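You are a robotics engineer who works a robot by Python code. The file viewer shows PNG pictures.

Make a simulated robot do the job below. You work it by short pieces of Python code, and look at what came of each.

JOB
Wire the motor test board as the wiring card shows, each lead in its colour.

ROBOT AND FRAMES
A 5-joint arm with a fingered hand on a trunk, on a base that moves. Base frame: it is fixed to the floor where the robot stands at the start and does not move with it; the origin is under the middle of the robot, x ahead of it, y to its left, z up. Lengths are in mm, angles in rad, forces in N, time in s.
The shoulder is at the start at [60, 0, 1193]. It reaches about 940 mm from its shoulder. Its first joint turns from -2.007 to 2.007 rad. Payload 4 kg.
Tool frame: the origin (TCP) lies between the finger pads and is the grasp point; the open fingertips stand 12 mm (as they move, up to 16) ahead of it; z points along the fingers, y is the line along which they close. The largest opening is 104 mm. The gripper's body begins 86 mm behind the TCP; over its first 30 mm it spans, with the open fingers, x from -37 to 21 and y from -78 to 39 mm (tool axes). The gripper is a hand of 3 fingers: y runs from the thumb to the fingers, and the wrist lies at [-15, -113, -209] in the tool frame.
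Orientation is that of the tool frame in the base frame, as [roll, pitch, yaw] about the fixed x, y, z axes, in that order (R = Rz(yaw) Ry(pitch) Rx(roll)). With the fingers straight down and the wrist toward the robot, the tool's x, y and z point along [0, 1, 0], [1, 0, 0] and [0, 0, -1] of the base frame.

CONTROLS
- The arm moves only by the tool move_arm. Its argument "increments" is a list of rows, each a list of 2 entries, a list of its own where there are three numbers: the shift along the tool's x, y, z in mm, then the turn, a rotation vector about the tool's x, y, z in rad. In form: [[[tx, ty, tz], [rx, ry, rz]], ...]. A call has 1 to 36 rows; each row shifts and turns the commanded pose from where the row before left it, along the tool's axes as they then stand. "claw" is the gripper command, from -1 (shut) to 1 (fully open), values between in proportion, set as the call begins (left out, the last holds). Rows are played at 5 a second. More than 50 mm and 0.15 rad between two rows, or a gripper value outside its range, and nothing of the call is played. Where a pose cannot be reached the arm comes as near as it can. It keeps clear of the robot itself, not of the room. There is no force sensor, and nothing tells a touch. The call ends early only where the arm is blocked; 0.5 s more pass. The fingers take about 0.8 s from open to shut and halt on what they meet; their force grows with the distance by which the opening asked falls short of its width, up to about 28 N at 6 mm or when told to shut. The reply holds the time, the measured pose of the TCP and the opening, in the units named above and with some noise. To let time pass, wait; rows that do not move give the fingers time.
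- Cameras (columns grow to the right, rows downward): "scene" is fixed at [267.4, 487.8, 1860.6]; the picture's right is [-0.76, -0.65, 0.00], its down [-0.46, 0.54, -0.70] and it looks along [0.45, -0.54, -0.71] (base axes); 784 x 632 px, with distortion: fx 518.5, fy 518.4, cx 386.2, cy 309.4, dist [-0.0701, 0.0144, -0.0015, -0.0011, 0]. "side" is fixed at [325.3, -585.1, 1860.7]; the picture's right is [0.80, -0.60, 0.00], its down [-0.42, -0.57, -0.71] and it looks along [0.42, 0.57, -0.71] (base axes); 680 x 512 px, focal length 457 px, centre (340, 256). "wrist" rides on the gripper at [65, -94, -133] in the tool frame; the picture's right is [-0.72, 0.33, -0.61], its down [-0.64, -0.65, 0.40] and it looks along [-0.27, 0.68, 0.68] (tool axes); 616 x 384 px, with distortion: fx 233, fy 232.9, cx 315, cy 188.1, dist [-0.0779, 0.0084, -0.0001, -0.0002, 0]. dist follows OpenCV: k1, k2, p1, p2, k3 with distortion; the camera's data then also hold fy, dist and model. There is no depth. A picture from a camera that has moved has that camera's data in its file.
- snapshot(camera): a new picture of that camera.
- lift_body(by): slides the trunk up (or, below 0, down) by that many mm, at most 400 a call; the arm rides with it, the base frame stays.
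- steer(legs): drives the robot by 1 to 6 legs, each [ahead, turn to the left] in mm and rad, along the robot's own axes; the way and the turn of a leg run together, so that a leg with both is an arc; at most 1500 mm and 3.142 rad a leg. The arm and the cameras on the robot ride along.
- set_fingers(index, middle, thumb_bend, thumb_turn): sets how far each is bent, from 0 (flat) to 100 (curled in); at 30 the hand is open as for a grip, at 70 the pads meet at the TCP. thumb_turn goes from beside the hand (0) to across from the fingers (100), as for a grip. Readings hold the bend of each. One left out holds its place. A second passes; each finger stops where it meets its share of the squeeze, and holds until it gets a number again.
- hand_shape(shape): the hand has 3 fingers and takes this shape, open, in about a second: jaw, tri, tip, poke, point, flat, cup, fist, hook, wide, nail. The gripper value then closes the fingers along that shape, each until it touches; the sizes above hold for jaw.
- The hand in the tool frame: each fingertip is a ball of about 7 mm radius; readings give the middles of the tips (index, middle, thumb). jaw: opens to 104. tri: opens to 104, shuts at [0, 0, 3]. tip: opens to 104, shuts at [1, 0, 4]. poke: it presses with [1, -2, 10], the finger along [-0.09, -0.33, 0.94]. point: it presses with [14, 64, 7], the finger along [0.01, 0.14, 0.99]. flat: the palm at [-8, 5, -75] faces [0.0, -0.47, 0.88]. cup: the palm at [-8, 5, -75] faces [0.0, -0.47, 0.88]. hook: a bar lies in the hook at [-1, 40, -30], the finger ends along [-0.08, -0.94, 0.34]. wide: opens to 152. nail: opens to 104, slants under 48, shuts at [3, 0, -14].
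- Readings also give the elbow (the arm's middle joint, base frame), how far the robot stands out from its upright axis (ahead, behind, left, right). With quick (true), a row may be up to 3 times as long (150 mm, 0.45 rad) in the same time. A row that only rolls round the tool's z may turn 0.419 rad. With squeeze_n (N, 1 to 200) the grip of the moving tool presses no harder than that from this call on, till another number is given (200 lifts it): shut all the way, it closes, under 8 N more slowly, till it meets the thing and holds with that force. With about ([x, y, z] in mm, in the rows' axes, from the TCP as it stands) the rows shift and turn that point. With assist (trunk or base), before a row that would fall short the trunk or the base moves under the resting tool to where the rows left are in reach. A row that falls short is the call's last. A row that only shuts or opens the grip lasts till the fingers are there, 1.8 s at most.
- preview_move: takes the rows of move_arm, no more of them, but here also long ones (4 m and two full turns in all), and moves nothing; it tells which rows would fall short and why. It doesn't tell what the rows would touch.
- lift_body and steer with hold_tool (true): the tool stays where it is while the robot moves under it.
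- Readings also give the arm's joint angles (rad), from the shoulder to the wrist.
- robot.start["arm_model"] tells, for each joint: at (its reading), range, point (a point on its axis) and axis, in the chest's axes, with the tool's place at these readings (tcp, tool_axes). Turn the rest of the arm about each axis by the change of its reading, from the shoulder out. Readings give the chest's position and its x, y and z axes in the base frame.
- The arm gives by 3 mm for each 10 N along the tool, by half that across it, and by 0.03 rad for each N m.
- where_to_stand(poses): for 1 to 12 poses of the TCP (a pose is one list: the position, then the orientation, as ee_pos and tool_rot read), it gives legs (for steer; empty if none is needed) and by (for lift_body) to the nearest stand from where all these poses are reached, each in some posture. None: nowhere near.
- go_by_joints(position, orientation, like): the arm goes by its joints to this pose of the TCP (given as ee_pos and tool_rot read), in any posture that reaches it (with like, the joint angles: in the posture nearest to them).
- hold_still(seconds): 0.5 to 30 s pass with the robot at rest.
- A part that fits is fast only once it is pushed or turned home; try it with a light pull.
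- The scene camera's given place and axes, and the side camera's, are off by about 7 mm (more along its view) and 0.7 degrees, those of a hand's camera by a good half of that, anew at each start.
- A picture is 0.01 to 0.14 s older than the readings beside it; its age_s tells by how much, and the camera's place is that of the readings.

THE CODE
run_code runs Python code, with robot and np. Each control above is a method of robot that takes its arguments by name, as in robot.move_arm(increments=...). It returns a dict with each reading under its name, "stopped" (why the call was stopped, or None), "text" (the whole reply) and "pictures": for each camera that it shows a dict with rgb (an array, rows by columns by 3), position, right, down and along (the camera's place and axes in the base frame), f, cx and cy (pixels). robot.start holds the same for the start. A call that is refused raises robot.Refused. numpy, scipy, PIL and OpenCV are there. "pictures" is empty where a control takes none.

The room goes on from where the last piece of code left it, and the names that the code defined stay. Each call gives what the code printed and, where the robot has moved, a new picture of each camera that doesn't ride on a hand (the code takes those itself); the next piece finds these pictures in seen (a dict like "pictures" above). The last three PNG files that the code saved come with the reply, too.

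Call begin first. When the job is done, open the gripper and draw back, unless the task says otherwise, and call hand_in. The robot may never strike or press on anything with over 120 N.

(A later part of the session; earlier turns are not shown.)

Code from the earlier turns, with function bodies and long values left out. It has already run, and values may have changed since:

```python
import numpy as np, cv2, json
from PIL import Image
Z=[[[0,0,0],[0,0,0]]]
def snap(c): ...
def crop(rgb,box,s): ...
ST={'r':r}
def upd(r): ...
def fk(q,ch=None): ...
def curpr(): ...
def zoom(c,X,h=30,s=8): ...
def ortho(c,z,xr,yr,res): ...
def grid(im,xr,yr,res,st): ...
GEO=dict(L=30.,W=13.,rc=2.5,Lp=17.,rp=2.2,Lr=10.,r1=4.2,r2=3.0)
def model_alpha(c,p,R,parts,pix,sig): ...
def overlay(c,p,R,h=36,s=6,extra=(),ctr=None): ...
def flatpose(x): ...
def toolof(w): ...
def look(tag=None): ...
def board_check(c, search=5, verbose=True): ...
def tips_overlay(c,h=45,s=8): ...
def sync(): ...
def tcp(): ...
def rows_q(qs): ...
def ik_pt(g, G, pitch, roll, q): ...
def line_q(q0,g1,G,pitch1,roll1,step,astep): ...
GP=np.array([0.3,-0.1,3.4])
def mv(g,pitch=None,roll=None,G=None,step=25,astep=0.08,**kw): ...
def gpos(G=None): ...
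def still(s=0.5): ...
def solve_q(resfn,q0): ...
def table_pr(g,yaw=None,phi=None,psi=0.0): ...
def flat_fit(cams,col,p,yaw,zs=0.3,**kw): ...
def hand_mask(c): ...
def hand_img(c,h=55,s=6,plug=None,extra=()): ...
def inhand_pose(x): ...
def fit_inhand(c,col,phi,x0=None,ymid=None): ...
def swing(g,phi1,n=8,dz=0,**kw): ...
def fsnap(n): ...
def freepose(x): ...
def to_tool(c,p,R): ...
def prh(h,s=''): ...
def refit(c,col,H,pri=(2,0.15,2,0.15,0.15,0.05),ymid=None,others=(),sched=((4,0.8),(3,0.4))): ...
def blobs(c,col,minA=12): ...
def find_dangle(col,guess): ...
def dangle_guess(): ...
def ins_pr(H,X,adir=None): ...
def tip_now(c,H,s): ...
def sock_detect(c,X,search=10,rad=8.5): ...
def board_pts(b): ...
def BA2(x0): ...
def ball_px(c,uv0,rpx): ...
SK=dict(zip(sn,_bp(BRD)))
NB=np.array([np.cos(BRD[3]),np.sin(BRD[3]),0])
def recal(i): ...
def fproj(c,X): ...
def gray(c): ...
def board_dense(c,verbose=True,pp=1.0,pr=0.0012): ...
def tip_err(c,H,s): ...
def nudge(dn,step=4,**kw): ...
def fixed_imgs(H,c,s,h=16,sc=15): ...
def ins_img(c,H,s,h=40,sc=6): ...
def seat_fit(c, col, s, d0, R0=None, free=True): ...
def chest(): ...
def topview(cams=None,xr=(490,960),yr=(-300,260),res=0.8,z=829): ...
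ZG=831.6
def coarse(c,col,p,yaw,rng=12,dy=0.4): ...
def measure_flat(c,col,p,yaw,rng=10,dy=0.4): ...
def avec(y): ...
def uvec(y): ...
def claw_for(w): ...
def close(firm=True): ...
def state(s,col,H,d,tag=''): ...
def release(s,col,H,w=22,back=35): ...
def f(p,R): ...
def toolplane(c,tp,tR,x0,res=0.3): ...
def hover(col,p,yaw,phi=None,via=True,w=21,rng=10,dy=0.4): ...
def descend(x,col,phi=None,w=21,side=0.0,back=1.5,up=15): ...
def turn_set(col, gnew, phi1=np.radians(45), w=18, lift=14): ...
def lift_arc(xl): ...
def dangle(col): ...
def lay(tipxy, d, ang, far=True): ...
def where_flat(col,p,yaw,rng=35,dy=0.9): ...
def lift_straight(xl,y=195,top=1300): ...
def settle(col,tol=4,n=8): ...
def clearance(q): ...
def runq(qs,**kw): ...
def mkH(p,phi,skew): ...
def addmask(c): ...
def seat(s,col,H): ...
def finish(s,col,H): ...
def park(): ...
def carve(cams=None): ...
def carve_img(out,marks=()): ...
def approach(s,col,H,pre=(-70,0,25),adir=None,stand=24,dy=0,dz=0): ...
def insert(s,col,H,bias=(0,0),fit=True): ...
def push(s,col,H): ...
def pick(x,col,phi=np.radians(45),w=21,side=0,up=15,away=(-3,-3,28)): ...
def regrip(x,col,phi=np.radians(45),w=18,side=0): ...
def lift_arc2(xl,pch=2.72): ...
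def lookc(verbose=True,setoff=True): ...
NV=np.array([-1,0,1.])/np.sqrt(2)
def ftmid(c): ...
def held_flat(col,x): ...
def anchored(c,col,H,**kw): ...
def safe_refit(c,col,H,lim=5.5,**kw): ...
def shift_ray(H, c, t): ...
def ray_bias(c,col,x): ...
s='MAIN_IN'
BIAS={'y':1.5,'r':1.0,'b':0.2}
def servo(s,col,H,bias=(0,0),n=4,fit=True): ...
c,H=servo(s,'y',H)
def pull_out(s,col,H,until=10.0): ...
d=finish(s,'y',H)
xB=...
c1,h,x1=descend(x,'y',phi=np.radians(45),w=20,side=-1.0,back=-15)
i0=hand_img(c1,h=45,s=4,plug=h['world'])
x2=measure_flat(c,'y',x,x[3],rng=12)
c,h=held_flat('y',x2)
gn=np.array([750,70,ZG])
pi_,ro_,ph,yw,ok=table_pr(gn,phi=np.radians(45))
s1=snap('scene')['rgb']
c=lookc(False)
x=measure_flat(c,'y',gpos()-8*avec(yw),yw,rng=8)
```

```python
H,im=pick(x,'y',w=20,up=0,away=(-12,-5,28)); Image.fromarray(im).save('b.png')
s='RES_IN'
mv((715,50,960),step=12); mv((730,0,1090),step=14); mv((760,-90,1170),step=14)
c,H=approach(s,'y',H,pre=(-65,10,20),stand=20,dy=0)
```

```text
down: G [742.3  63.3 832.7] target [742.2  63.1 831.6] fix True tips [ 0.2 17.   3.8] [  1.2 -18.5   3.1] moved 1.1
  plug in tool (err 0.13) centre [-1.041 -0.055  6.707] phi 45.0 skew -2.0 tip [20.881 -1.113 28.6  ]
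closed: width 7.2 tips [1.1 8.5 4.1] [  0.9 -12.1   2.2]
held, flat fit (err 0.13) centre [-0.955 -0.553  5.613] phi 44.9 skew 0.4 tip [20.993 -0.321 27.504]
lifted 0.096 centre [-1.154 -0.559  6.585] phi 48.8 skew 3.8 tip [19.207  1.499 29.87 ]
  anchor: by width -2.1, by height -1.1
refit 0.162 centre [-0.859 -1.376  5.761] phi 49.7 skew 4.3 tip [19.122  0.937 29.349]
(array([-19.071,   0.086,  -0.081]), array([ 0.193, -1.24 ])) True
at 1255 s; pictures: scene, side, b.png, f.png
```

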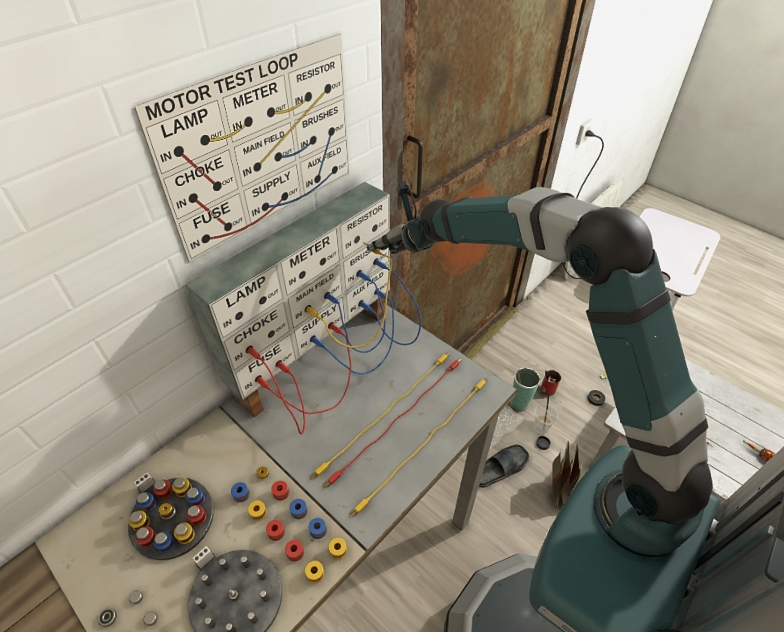

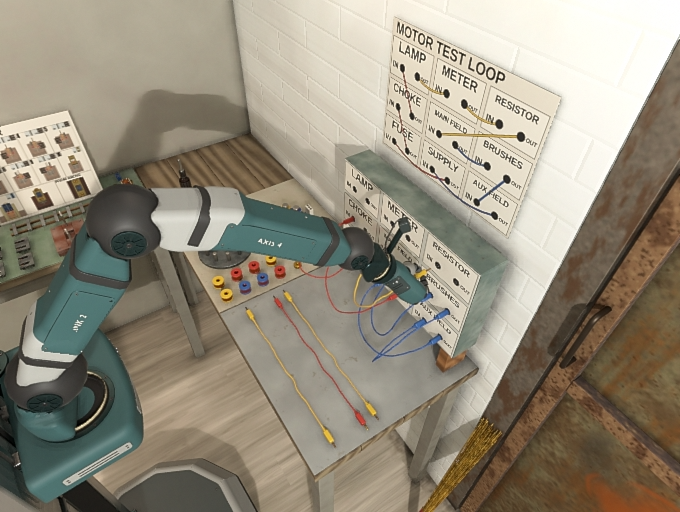

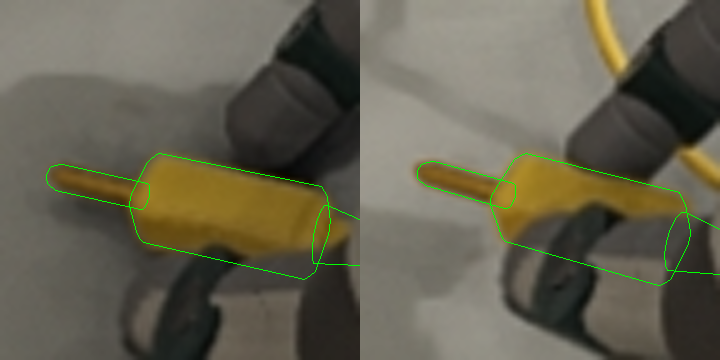

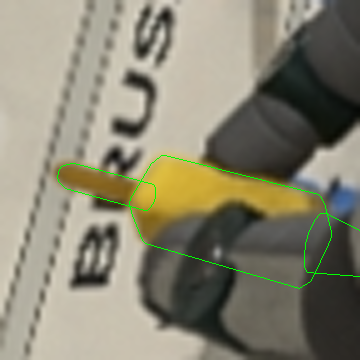

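```python
BIAS['y']=2.1
res_,H=insert(s,'y',H)
```

```text
close fit 0.150 centre [-0.79  -1.369  5.933] phi 50.4 skew 5.1 tip [18.888  1.366 29.73 ]
  change [ 0.2 -0.1 -0.6] px [ 0.2 -0.1]
servo [-7.7  0.4 -0. ] [-0.  0.] True
servo [-5.8  0.2 -0.1] [-0.1  0. ] True
enter hand [ 4.3  0.2 -0. ] cmd [ 4.   0.4 -0.1] w 6.2 seat: depth 4.6 side -0.0 yaw 1.8 pitch -0.1 err 0.151
push hand [ 7.5 -0.2 -0.1] cmd [ 8.   0.4 -0.4] w 5.6 seat: depth 7.6 side -0.3 yaw 3.1 pitch -0.1 err 0.148
push hand [ 9.7  0.2 -0.5] cmd [12.5  0.4 -0.7] w 5.9 seat: depth 9.4 side -0.3 yaw 2.3 pitch -0.1 err 0.151
push hand [11.8 -0.3 -0.2] cmd [16.7  0.5 -1. ] w 6.2 seat: depth 11.1 side -0.6 yaw 2.0 pitch -0.1 err 0.168
push hand [13.1 -0.3  0. ] cmd [18.8  0.5 -1.1] w 6.3 seat: depth 12.6 side -0.5 yaw 2.0 pitch -0.0 err 0.169
push hand [16.5 -0.4 -0.2] cmd [20.1  0.5 -1.2] w 6.1 seat: depth 18.2 side -1.0 yaw 1.0 pitch 0.0 err 0.157
home
at hand [16.5 -0.4 -0.2] cmd [20.1  0.5 -1.2] w 6.1 seat: depth 18.4 side -1.0 yaw 1.5 pitch -0.1 err 0.154
press hand [16.8 -0.2 -0.2] cmd [22.1  0.5 -1.3] w 6.1 seat: depth 18.6 side -0.8 yaw 1.7 pitch -0.1 err 0.154
pull hand [14.6  0.5 -1.2] cmd [13.3  0.4 -1.3] w 5.5 seat: depth 18.7 side 0.1 yaw 1.8 pitch -0.2 err 0.140
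press hand [16.5 -0.5 -0.8] cmd [21.1  0.5 -1.3] w 5.3 seat: depth 19.0 side -0.7 yaw -0.1 pitch -0.0 err 0.147
seat: depth 18.7 side -0.2 yaw -0.1 pitch 0.5 err 0.114
seat: depth 16.5 side -0.1 yaw -0.1 pitch 0.7 err 0.165
RESULT RES_IN done
at 1279 s; pictures: scene, side, a.png
```

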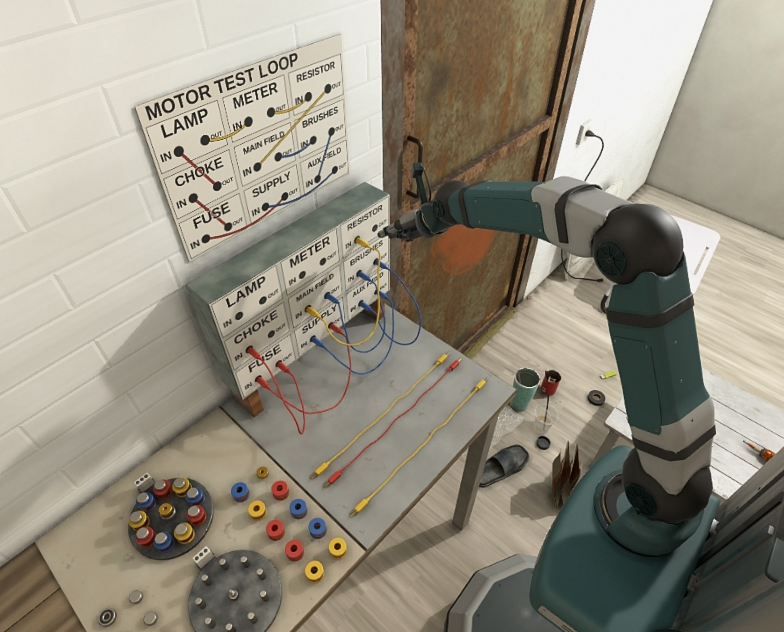

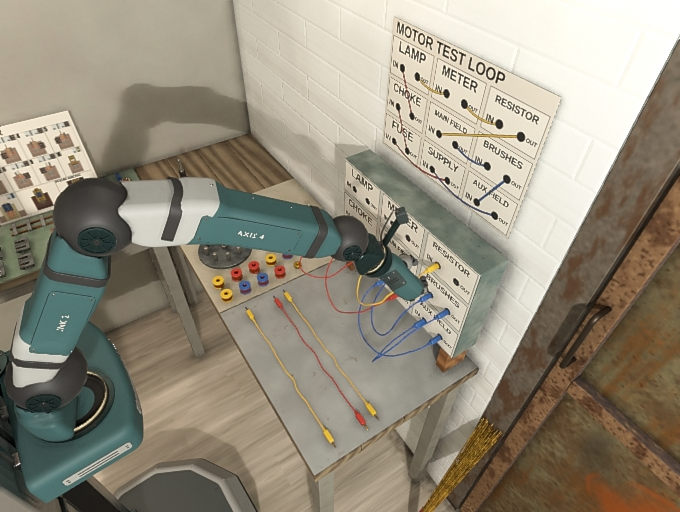

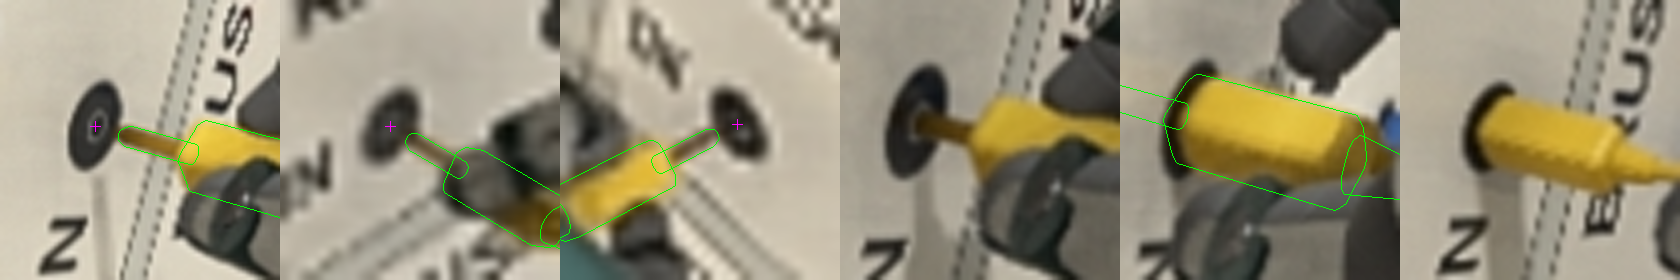

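```python
def straddle(s,col,w=24,via=True):
    Hn=mkH(GP+[0,0.4,0]+1.5*np.array([1,0,1])/np.sqrt(2)+0.8*NV,np.radians(44),0)
    pi_,ro_,ok=ins_pr(Hn,SK[s]+16.5*NB); q,ok2=ik_pt(SK[s]+16.5*NB,Hn['tip'],pi_,ro_,ST['qc']); R=fk(q)[1]
    X=SK[s]+16.5*NB
    if via: mv(X-35*R[:,2]-60*NB+[0,0,35],pi_,ro_,G=Hn['tip'],step=15,claw=claw_for(w))
    mv(X-35*R[:,2]-25*NB+[0,0,12],pi_,ro_,G=Hn['tip'],step=10,claw=claw_for(w)); mv(X-25*R[:,2],G=Hn['tip'],step=6); still()
    c=lookc(False); i0=zoom(c,SK[s]-15*NB,40,4)[0]
    if not c['fix']: raise Exception('board not located')
    mv(X-4*R[:,2],G=Hn['tip'],step=4); still(); c=lookc(False); mv(X,G=Hn['tip'],step=2); still()
    c=lookc(False); print('straddle',tip_now(c,Hn,s),ST['r']['fingertips']); x,W=seat_fit(c,col,s,17,c['tR']@Hn['R']); print('roll',np.degrees(x[4]))
    return Hn,np.hstack([i0,overlay(c,*W,h=40,s=4,ctr=SK[s]-15*NB)]+[zoom(fsnap(n),SK[s]-15*NB,16,10)[0] for n in('scene','side')])
mv(gpos()+[-40,0,20]); mv((790,-50,1150),step=20)
Hn,im=straddle('MAIN_IN','y'); Image.fromarray(im).save('a.png')
```

```text
straddle (array([15.951,  0.435, -0.501]), array([ 0.052, -0.258])) [[0.0, 19.3, 3.1], [-8.9, -3.8, -47.5], [0.2, -19.7, 2.7]]
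seat: depth 18.5 side -0.3 yaw 0.4 pitch 0.2 err 0.113
roll 7.693082041935527
at 1291 s; pictures: scene, side, a.png
```

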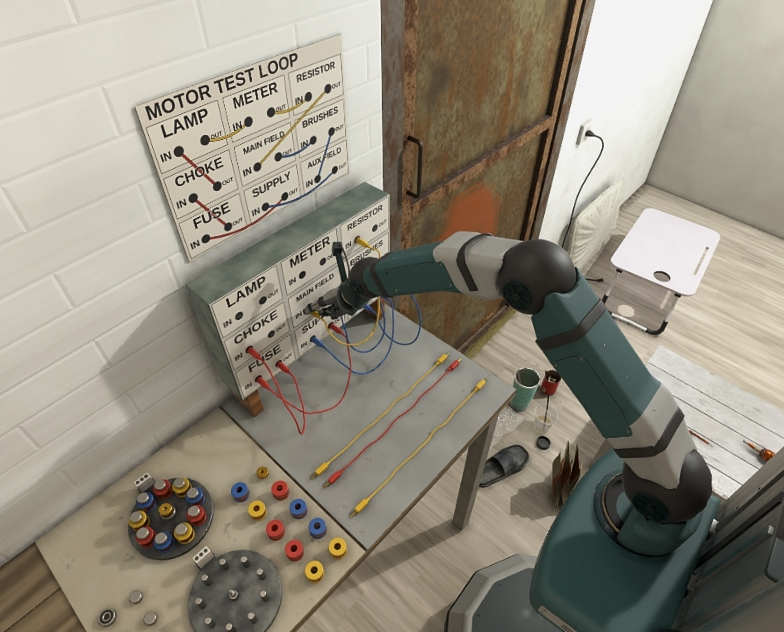

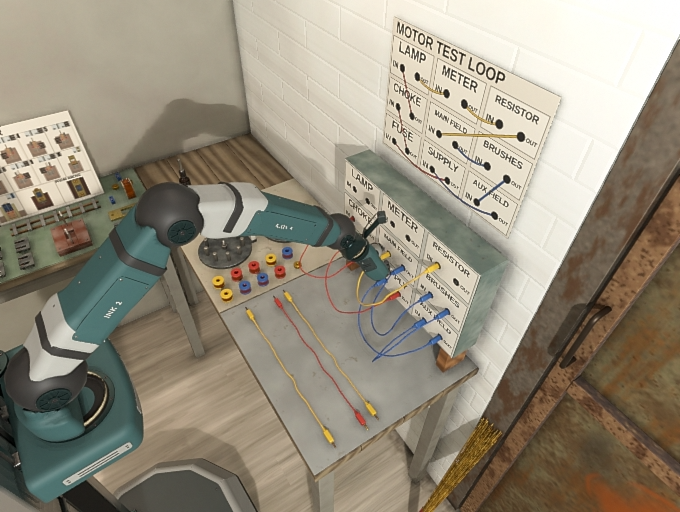

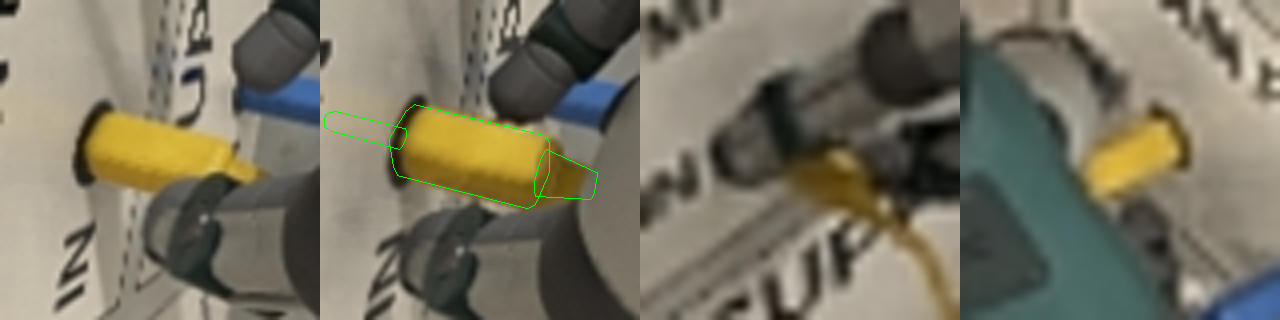

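```python
def extract(s,col,Hn):
    close(); c=lookc(False,setoff=False)
    H=to_tool(c,SK[s]+NB*(16.5-GEO['L']/2-GEO['Lp']),c['tR']@Hn['R']); ST['n0']=NV@(H['p']-ftmid(c)); prh(H,'gripped in the socket')
    H=mkH(H['p'],H['phi'],H['skew'])
    ok,d=pull_out(s,col,H)
    if not ok: raise Exception('did not come out')
    c=lookc(False,setoff=False); print('  lateral at exit',tip_now(c,H,s)[0])
    nudge([-12,0,0],step=2); nudge([-12,0,0],step=4); still()
    c=lookc(False); h=safe_refit(c,col,H,lim=7,sched=((5,1.2),(4,0.8),(3,0.4))); print('  fit puts the tip at',tip_now(c,h,s)[0],'socket-based',tip_now(c,H,s)[0])
    return h,c
H,c=extract('MAIN_IN','y',Hn); Image.fromarray(hand_img(c,h=36,s=5,plug=H['world'])).save('b.png')
s='METER_OUT'
mv(gpos()+[-25,-10,60],step=10)
c,H=approach(s,'y',H,pre=(-55,10,0),stand=20,dy=0)
```

```text
closed: width 6.1 tips [ 0.2 10.   4.4] [-0.7 -9.4  2.7]
gripped in the socket centre [ 1.545 -0.004  4.446] phi 44.0 skew -0.0 tip [23.844 -0.004 25.981]
at hand [16.5 -0.  -0.2] cmd [16.1 -0.1  0.5] w 6.1 seat: depth 18.3 side -0.3 yaw 3.0 pitch -0.1 err 0.108
pull hand [15.9 -0.1  0.1] cmd [13.5 -0.1  0.8] w 6.1 seat: depth 18.4 side -0.3 yaw 3.4 pitch 0.0 err 0.116
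pull hand [14.9 -0.  -0.2] cmd [11.3 -0.1  0.9] w 5.7 seat: depth 17.8 side -0.4 yaw 3.4 pitch 0.0 err 0.118
pull hand [13.3  0.  -0.6] cmd [ 9.1 -0.1  1. ] w 5.7 seat: depth 15.2 side -0.3 yaw 3.3 pitch -0.1 err 0.111
pull hand [11.4  0.1 -0.3] cmd [ 6.9 -0.1  1.1] w 5.7 seat: depth 12.9 side -0.2 yaw 2.7 pitch -0.2 err 0.117
pull hand [ 6.6 -0.3 -0.2] cmd [ 4.7 -0.1  1.2] w 5.7 seat: depth 7.0 side -0.2 yaw 2.6 pitch -0.2 err 0.108
  lateral at exit [ 6.59  -0.263 -0.234]
  anchor: by width 1.3, by height 1.0
refit 0.110 centre [2.293 0.62  4.035] phi 47.7 skew -2.4 tip [23.149 -0.704 26.931]
  fit puts the tip at [-17.858   0.821   0.117] socket-based [-18.016  -0.508   0.411]
  anchor: by width 0.3, by height 0.4
refit 0.119 centre [2.731 0.63  3.905] phi 48.4 skew -0.4 tip [23.331  0.411 27.07 ]
(array([-20.545,  -0.251,  -0.859]), array([-0.698, -2.259])) True
at 1308 s; pictures: scene, side, b.png, f.png
```

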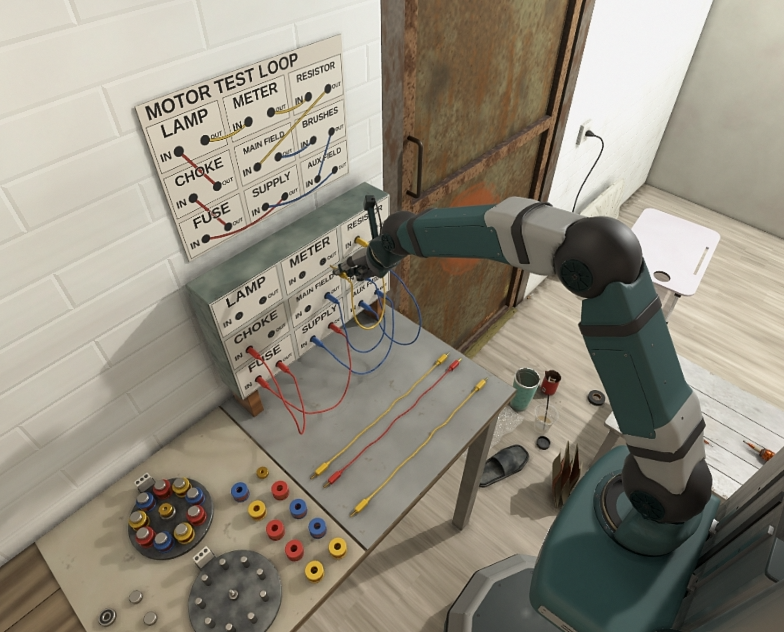

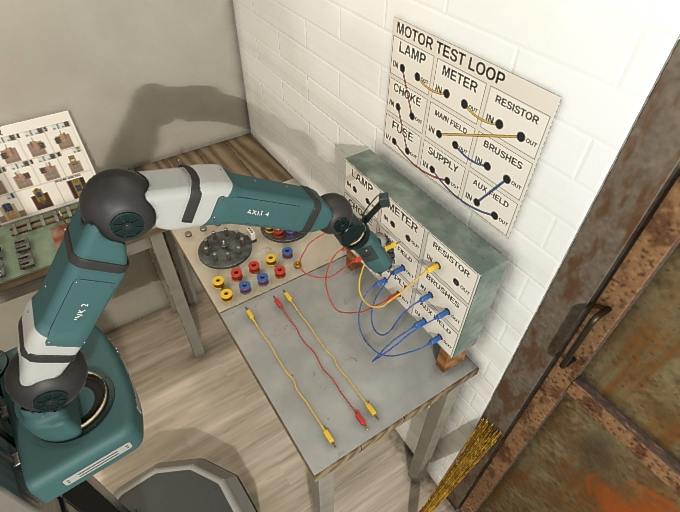

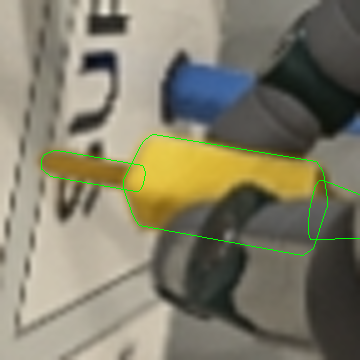

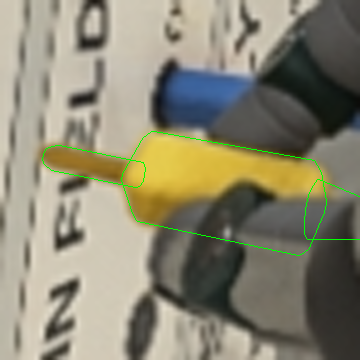

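```python
BIAS['y']=1.0
res_,H=insert(s,'y',H)
BIAS['y']=1.6
```

```text
close fit 0.118 centre [3.012 0.637 4.07 ] phi 49.4 skew 0.5 tip [23.194  0.894 27.6  ]
  change [ 0.3 -0.  -0.7] px [ 0.1 -0.2]
servo [-7.9  0.7 -0. ] [ 0.2 -0.1] True
servo [-4.6 -1.   0.7] [ 0.1 -0.1] True
servo [-3.8 -0.2 -0.5] [ 0.2 -0.2] True
enter hand [ 3.6  0.2 -0.4] cmd [ 4.  -0.2 -0.4] w 6.1 seat: depth 3.4 side 0.4 yaw 0.2 pitch -0.1 err 0.121
push hand [ 6.6  0.1 -0.8] cmd [ 8.  -0.2 -0.7] w 6.1 seat: depth 5.5 side 0.2 yaw -0.0 pitch -0.1 err 0.122
push hand [10.  -0.1 -0.4] cmd [12.5 -0.2 -1. ] w 6.1 seat: depth 9.2 side 0.3 yaw 0.7 pitch -0.2 err 0.113
push hand [11.3 -0.1 -0.5] cmd [17.  -0.2 -1.3] w 6.1 seat: depth 9.8 side 0.3 yaw 0.6 pitch -0.2 err 0.112
push hand [12.7 -0.2 -0.3] cmd [18.3 -0.2 -1.4] w 6.1 seat: depth 11.4 side 0.2 yaw 0.9 pitch -0.2 err 0.122
push hand [13.  -0.2 -0.2] cmd [19.7 -0.2 -1.5] w 6.1 seat: depth 11.7 side 0.2 yaw 0.6 pitch -0.2 err 0.128
circle hand [14.7 -0.6 -0.2] cmd [19.7 -0.2 -1.5] w 6.0 seat: depth 14.1 side 0.4 yaw 3.0 pitch -0.2 err 0.110
push hand [16.9 -0.1 -0.4] cmd [21.7 -0.2 -1.6] w 6.1 seat: depth 18.2 side 0.2 yaw 2.5 pitch 0.1 err 0.115
home
at hand [16.9 -0.1 -0.4] cmd [21.7 -0.2 -1.6] w 6.1 seat: depth 18.2 side 0.3 yaw 2.6 pitch 0.1 err 0.117
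pull hand [15.3  0.4 -0.4] cmd [13.4 -0.2 -1.6] w 5.7 seat: depth 18.3 side 0.4 yaw 1.7 pitch 0.4 err 0.128
press hand [16.8  0.1 -0.4] cmd [20.7 -0.2 -1.6] w 5.7 seat: depth 18.8 side 0.4 yaw 1.9 pitch 0.2 err 0.124
seat: depth 17.8 side -0.0 yaw -0.5 pitch 0.4 err 0.172
seat: depth 17.9 side 0.1 yaw -1.0 pitch 1.4 err 0.147
RESULT METER_OUT done
at 1336 s; pictures: scene, side, a.png
```

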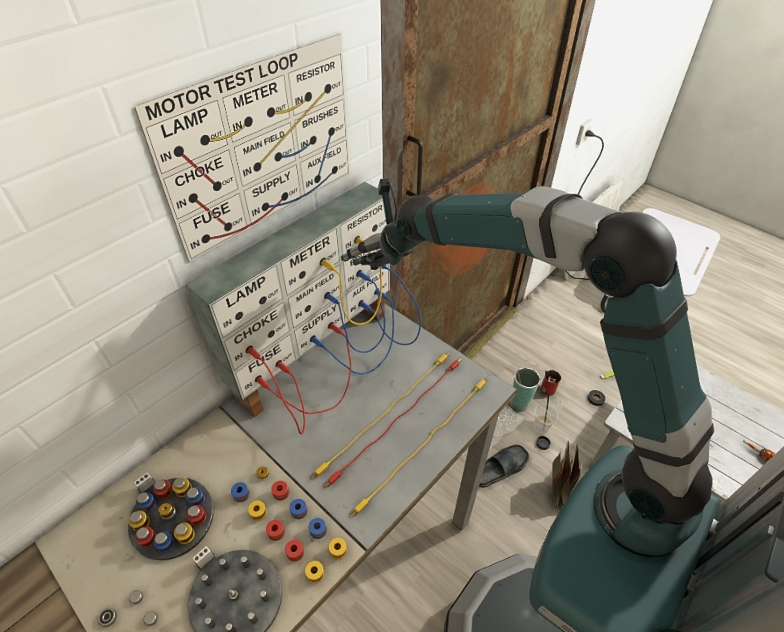

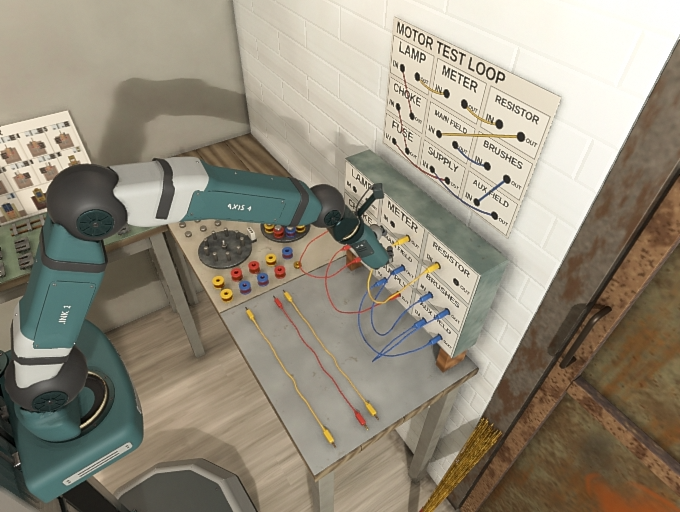

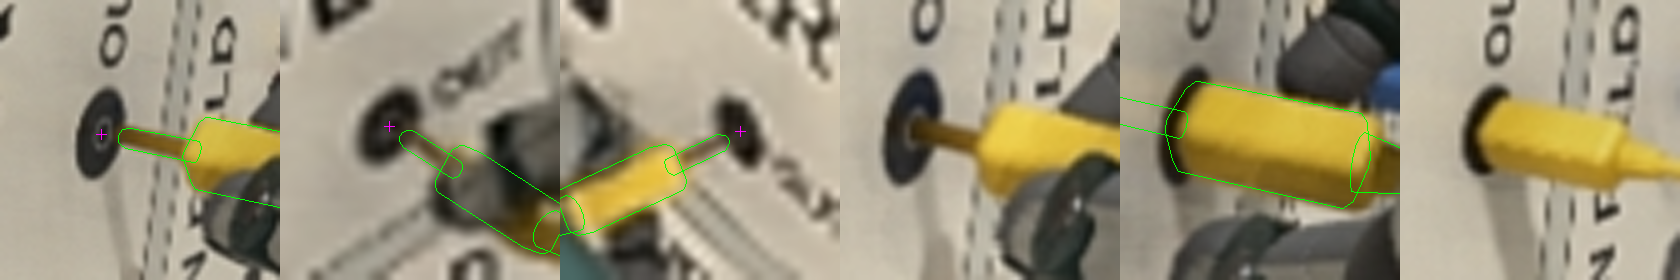

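```python
mv(gpos()+[-60,0,20]); mv((690,120,1080),2.45,0.35); sync()
x,c=hover('y',(720.6,177.3),1.507,w=19); i0=hand_img(c,h=45,s=4,plug=flatpose(x))
c,h,x=descend(x,'y',w=19,side=-1.2); ph0=h['phi']
close(); c,H=held_flat('y',x); Image.fromarray(np.hstack([i0,hand_img(c,h=36,s=5,plug=H['world'])])).save('a.png')
mv(gpos()+[0,0,25],step=6); lift_arc2(698,2.48)
mv((650,-195,1300),2.48,0.0,step=8); d=settle('y')
```

```text
flat plug [721.073 176.935] yaw 86.4 score 1.38 err 0.098
fix True aligned phi 14.8 True hand yaw at 45: 60.8
down: G [721.9 175.1 833.2] target [722.2 175.4 831.6] fix True tips [ 0.  15.5  3.9] [  0.8 -17.5   2.8] moved 0.9
  plug in tool (err 0.11) centre [ 1.228 -0.785  7.527] phi 14.8 skew -1.4 tip [31.196 -1.567 15.421]
closed: width 5.2 tips [ 0.2 10.1  3.6] [ 0.3 -9.7  2.6]
held, flat fit (err 0.14) centre [1.195 0.505 7.16 ] phi 14.8 skew -3.9 tip [31.098 -1.598 15.058]
dangling [ 625.8 -252.5  937.7] spread 6.2 waits 1 offset [ -24.2  -57.5 -362.3]
at 1380 s; pictures: scene, side, a.png
```

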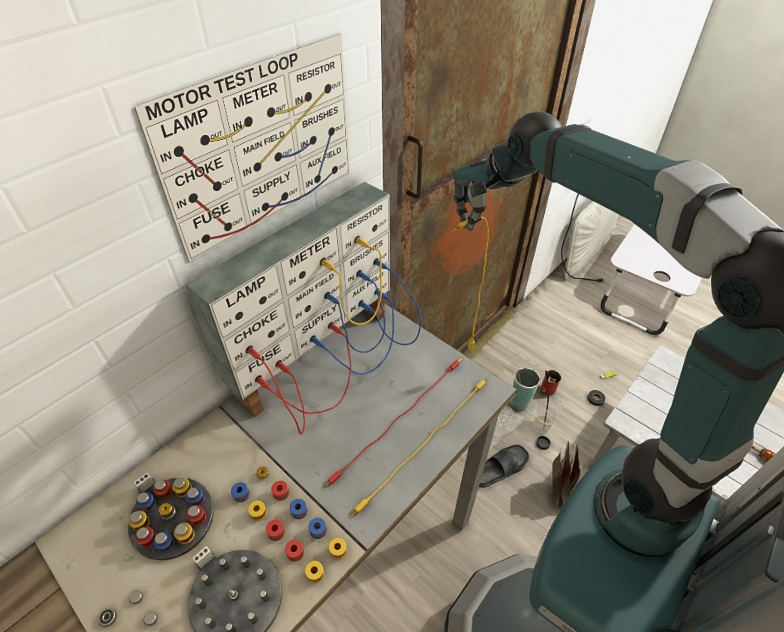

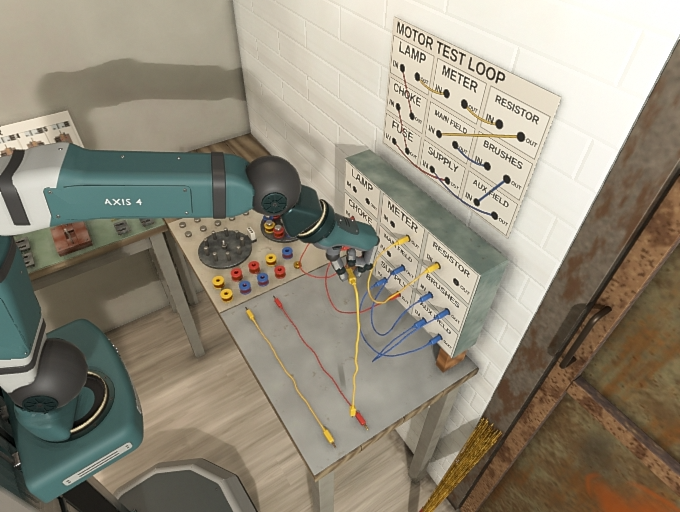

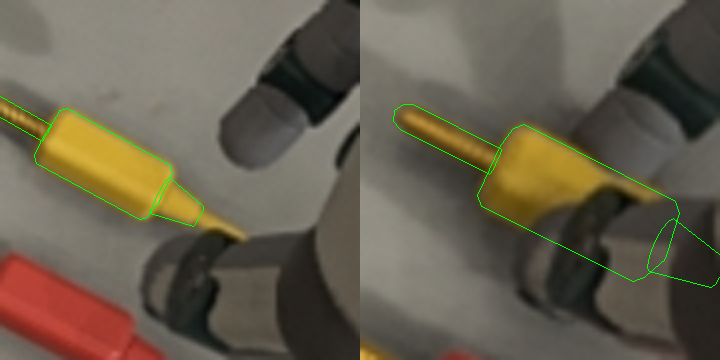

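```python
import inspect
print(gpos(), tcp())
print(d, ph0)
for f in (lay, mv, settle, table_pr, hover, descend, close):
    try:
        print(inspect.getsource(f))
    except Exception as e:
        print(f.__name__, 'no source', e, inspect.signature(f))
from PIL import Image
a=fsnap('scene'); b=fsnap('side')
print(type(a))
```

```text
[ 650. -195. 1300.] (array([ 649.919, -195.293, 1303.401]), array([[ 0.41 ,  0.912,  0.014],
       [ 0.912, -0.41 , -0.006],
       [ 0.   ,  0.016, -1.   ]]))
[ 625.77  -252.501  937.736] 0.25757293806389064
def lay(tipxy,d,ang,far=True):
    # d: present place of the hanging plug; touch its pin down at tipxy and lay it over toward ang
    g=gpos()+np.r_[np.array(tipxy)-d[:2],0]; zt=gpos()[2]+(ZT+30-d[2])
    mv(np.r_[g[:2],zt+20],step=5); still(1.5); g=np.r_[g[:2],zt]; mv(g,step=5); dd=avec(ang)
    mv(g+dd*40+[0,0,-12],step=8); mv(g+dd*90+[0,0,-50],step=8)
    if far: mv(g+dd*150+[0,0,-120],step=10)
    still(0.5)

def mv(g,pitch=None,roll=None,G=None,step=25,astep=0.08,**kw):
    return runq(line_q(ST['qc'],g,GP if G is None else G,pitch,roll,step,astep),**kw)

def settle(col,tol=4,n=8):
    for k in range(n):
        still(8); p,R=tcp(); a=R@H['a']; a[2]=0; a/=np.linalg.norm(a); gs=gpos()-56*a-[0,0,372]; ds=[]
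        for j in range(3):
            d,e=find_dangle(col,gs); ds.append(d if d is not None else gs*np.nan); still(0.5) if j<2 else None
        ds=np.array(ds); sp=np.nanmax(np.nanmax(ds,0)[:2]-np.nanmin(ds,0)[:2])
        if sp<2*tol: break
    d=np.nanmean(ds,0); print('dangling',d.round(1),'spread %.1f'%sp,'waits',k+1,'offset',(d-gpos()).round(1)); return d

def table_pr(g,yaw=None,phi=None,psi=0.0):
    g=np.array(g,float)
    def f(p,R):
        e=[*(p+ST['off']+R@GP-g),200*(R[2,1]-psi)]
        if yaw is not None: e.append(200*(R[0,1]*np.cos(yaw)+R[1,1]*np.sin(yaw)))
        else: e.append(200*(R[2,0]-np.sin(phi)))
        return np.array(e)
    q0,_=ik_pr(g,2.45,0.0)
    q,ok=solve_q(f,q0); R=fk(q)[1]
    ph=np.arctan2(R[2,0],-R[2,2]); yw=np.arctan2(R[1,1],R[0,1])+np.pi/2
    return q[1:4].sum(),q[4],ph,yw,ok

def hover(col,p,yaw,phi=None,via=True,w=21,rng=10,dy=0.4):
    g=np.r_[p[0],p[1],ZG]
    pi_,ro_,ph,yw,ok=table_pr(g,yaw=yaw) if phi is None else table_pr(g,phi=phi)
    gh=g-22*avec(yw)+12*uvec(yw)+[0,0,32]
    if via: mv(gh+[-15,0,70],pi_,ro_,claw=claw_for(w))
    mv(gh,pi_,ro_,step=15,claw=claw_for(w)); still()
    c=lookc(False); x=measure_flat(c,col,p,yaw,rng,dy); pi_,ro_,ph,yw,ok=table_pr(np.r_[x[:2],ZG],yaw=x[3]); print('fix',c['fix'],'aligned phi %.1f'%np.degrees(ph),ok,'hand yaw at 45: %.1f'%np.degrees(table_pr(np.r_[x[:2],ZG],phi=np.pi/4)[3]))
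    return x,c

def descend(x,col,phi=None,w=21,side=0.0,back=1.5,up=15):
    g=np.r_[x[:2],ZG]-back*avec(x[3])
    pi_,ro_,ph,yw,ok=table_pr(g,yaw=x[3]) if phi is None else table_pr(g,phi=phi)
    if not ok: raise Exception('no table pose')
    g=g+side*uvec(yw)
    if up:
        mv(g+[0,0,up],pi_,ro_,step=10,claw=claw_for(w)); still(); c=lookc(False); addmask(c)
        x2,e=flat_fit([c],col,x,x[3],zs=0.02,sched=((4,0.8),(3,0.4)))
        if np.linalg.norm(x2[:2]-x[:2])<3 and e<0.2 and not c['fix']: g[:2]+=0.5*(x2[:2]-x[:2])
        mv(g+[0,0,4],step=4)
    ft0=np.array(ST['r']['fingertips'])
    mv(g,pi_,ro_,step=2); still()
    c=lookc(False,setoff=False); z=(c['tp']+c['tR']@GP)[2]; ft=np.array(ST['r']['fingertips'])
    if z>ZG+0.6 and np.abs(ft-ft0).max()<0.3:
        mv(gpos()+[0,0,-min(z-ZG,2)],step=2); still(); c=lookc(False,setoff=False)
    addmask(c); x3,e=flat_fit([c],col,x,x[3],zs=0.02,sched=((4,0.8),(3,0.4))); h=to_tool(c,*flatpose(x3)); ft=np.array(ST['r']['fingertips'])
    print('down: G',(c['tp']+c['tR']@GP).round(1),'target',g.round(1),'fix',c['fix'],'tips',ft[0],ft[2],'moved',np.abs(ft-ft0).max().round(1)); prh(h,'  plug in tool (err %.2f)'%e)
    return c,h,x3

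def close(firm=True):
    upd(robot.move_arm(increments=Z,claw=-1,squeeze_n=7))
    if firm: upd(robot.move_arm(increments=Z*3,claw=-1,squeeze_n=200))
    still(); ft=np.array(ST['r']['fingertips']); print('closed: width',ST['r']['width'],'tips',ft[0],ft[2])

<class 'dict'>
at 1380 s; pictures: none, as the robot has not moved
```

```python
Image.fromarray(a['rgb']).resize((1176,948)).save('s1.png'); Image.fromarray(b['rgb']).resize((1020,768)).save('s2.png')
```

```text
at 1380 s; pictures: s1.png, s2.png
```

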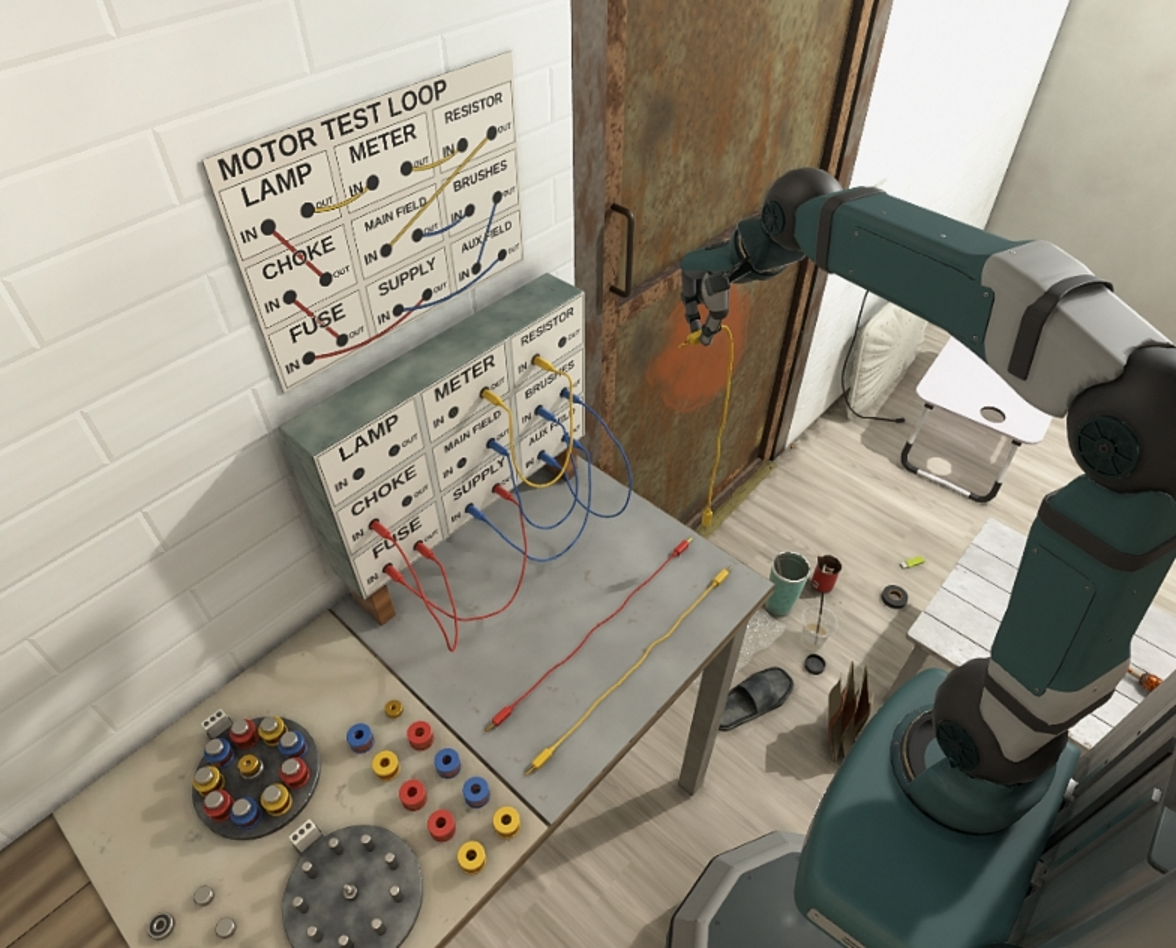

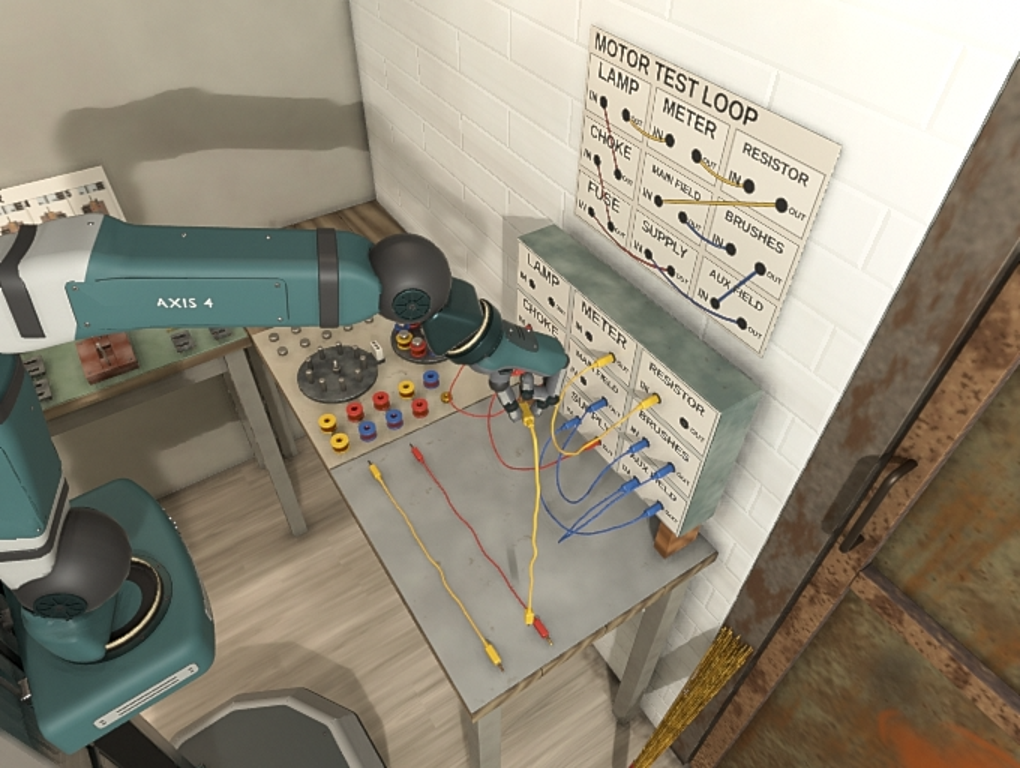

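```python
ds=[]
for j in range(3):
    dd_,e=find_dangle('y',d); ds.append(dd_); still(0.5)
print(np.array(ds).round(1))
d=np.mean(ds,0); d[2]=min(d[2],932)
lay((617,-258),d,np.radians(89))
print(gpos())
Image.fromarray(topview()).save('t.png')
```

```text
[[ 625.4 -254.7  944.5]
 [ 625.7 -245.8  924.4]
 [ 625.7 -247.5  925.5]]
[ 644.019  -53.689 1102.434]
at 1397 s; pictures: scene, side, t.png
```

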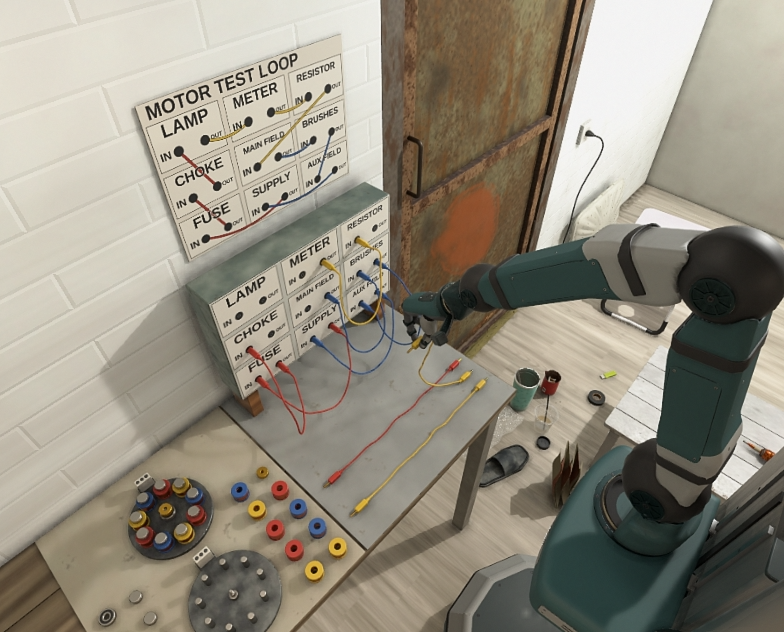

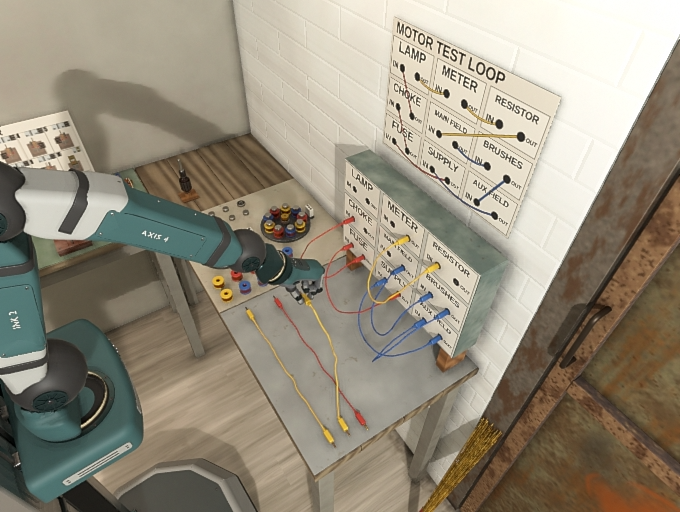

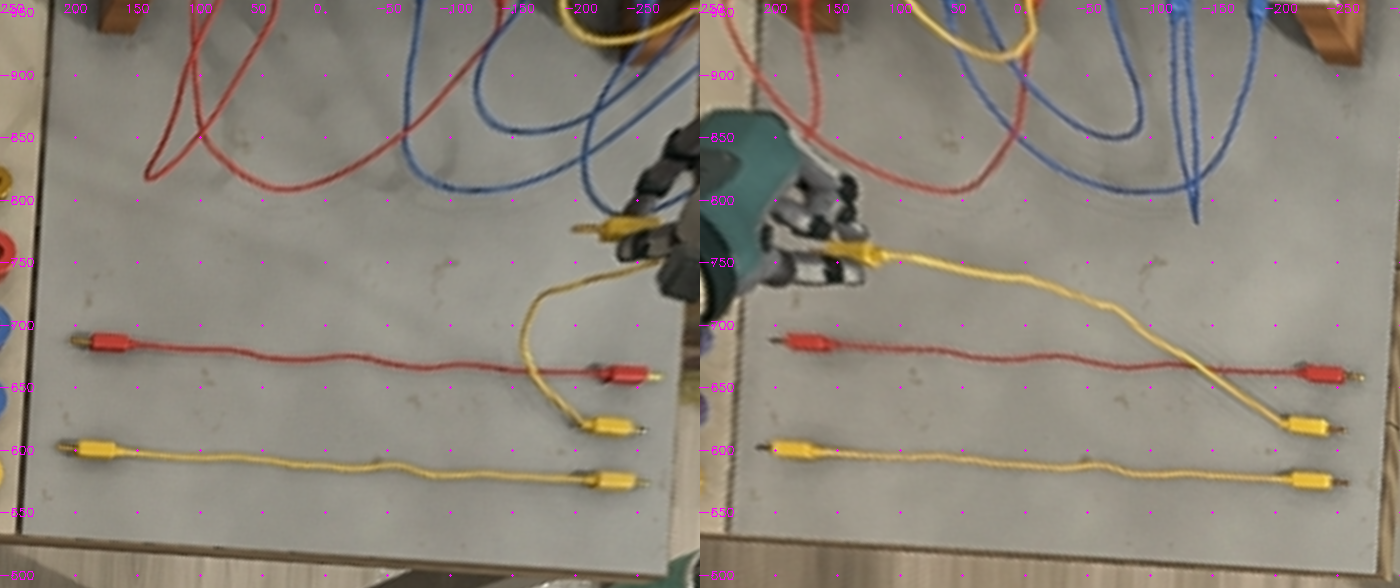

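```python
mv((636,60,1010),step=15)
pi_,ro_,ph,yw,ok=table_pr((637,188,ZG),phi=ph0); print(pi_,ro_,np.degrees(ph),np.degrees(yw),ok)
mv((636,145,915),pi_,ro_,step=12); mv((637,180,870),step=8); mv((637,190,850),step=5); still(1)
c=lookc(False)
Image.fromarray(topview()).save('t.png'); Image.fromarray(hand_img(c,h=70,s=5)).save('h.png')
```

```text
2.4532341540277263 0.4124249093496713 14.75784226784549 90.18101882090545 True
at 1407 s; pictures: scene, side, t.png, h.png
```

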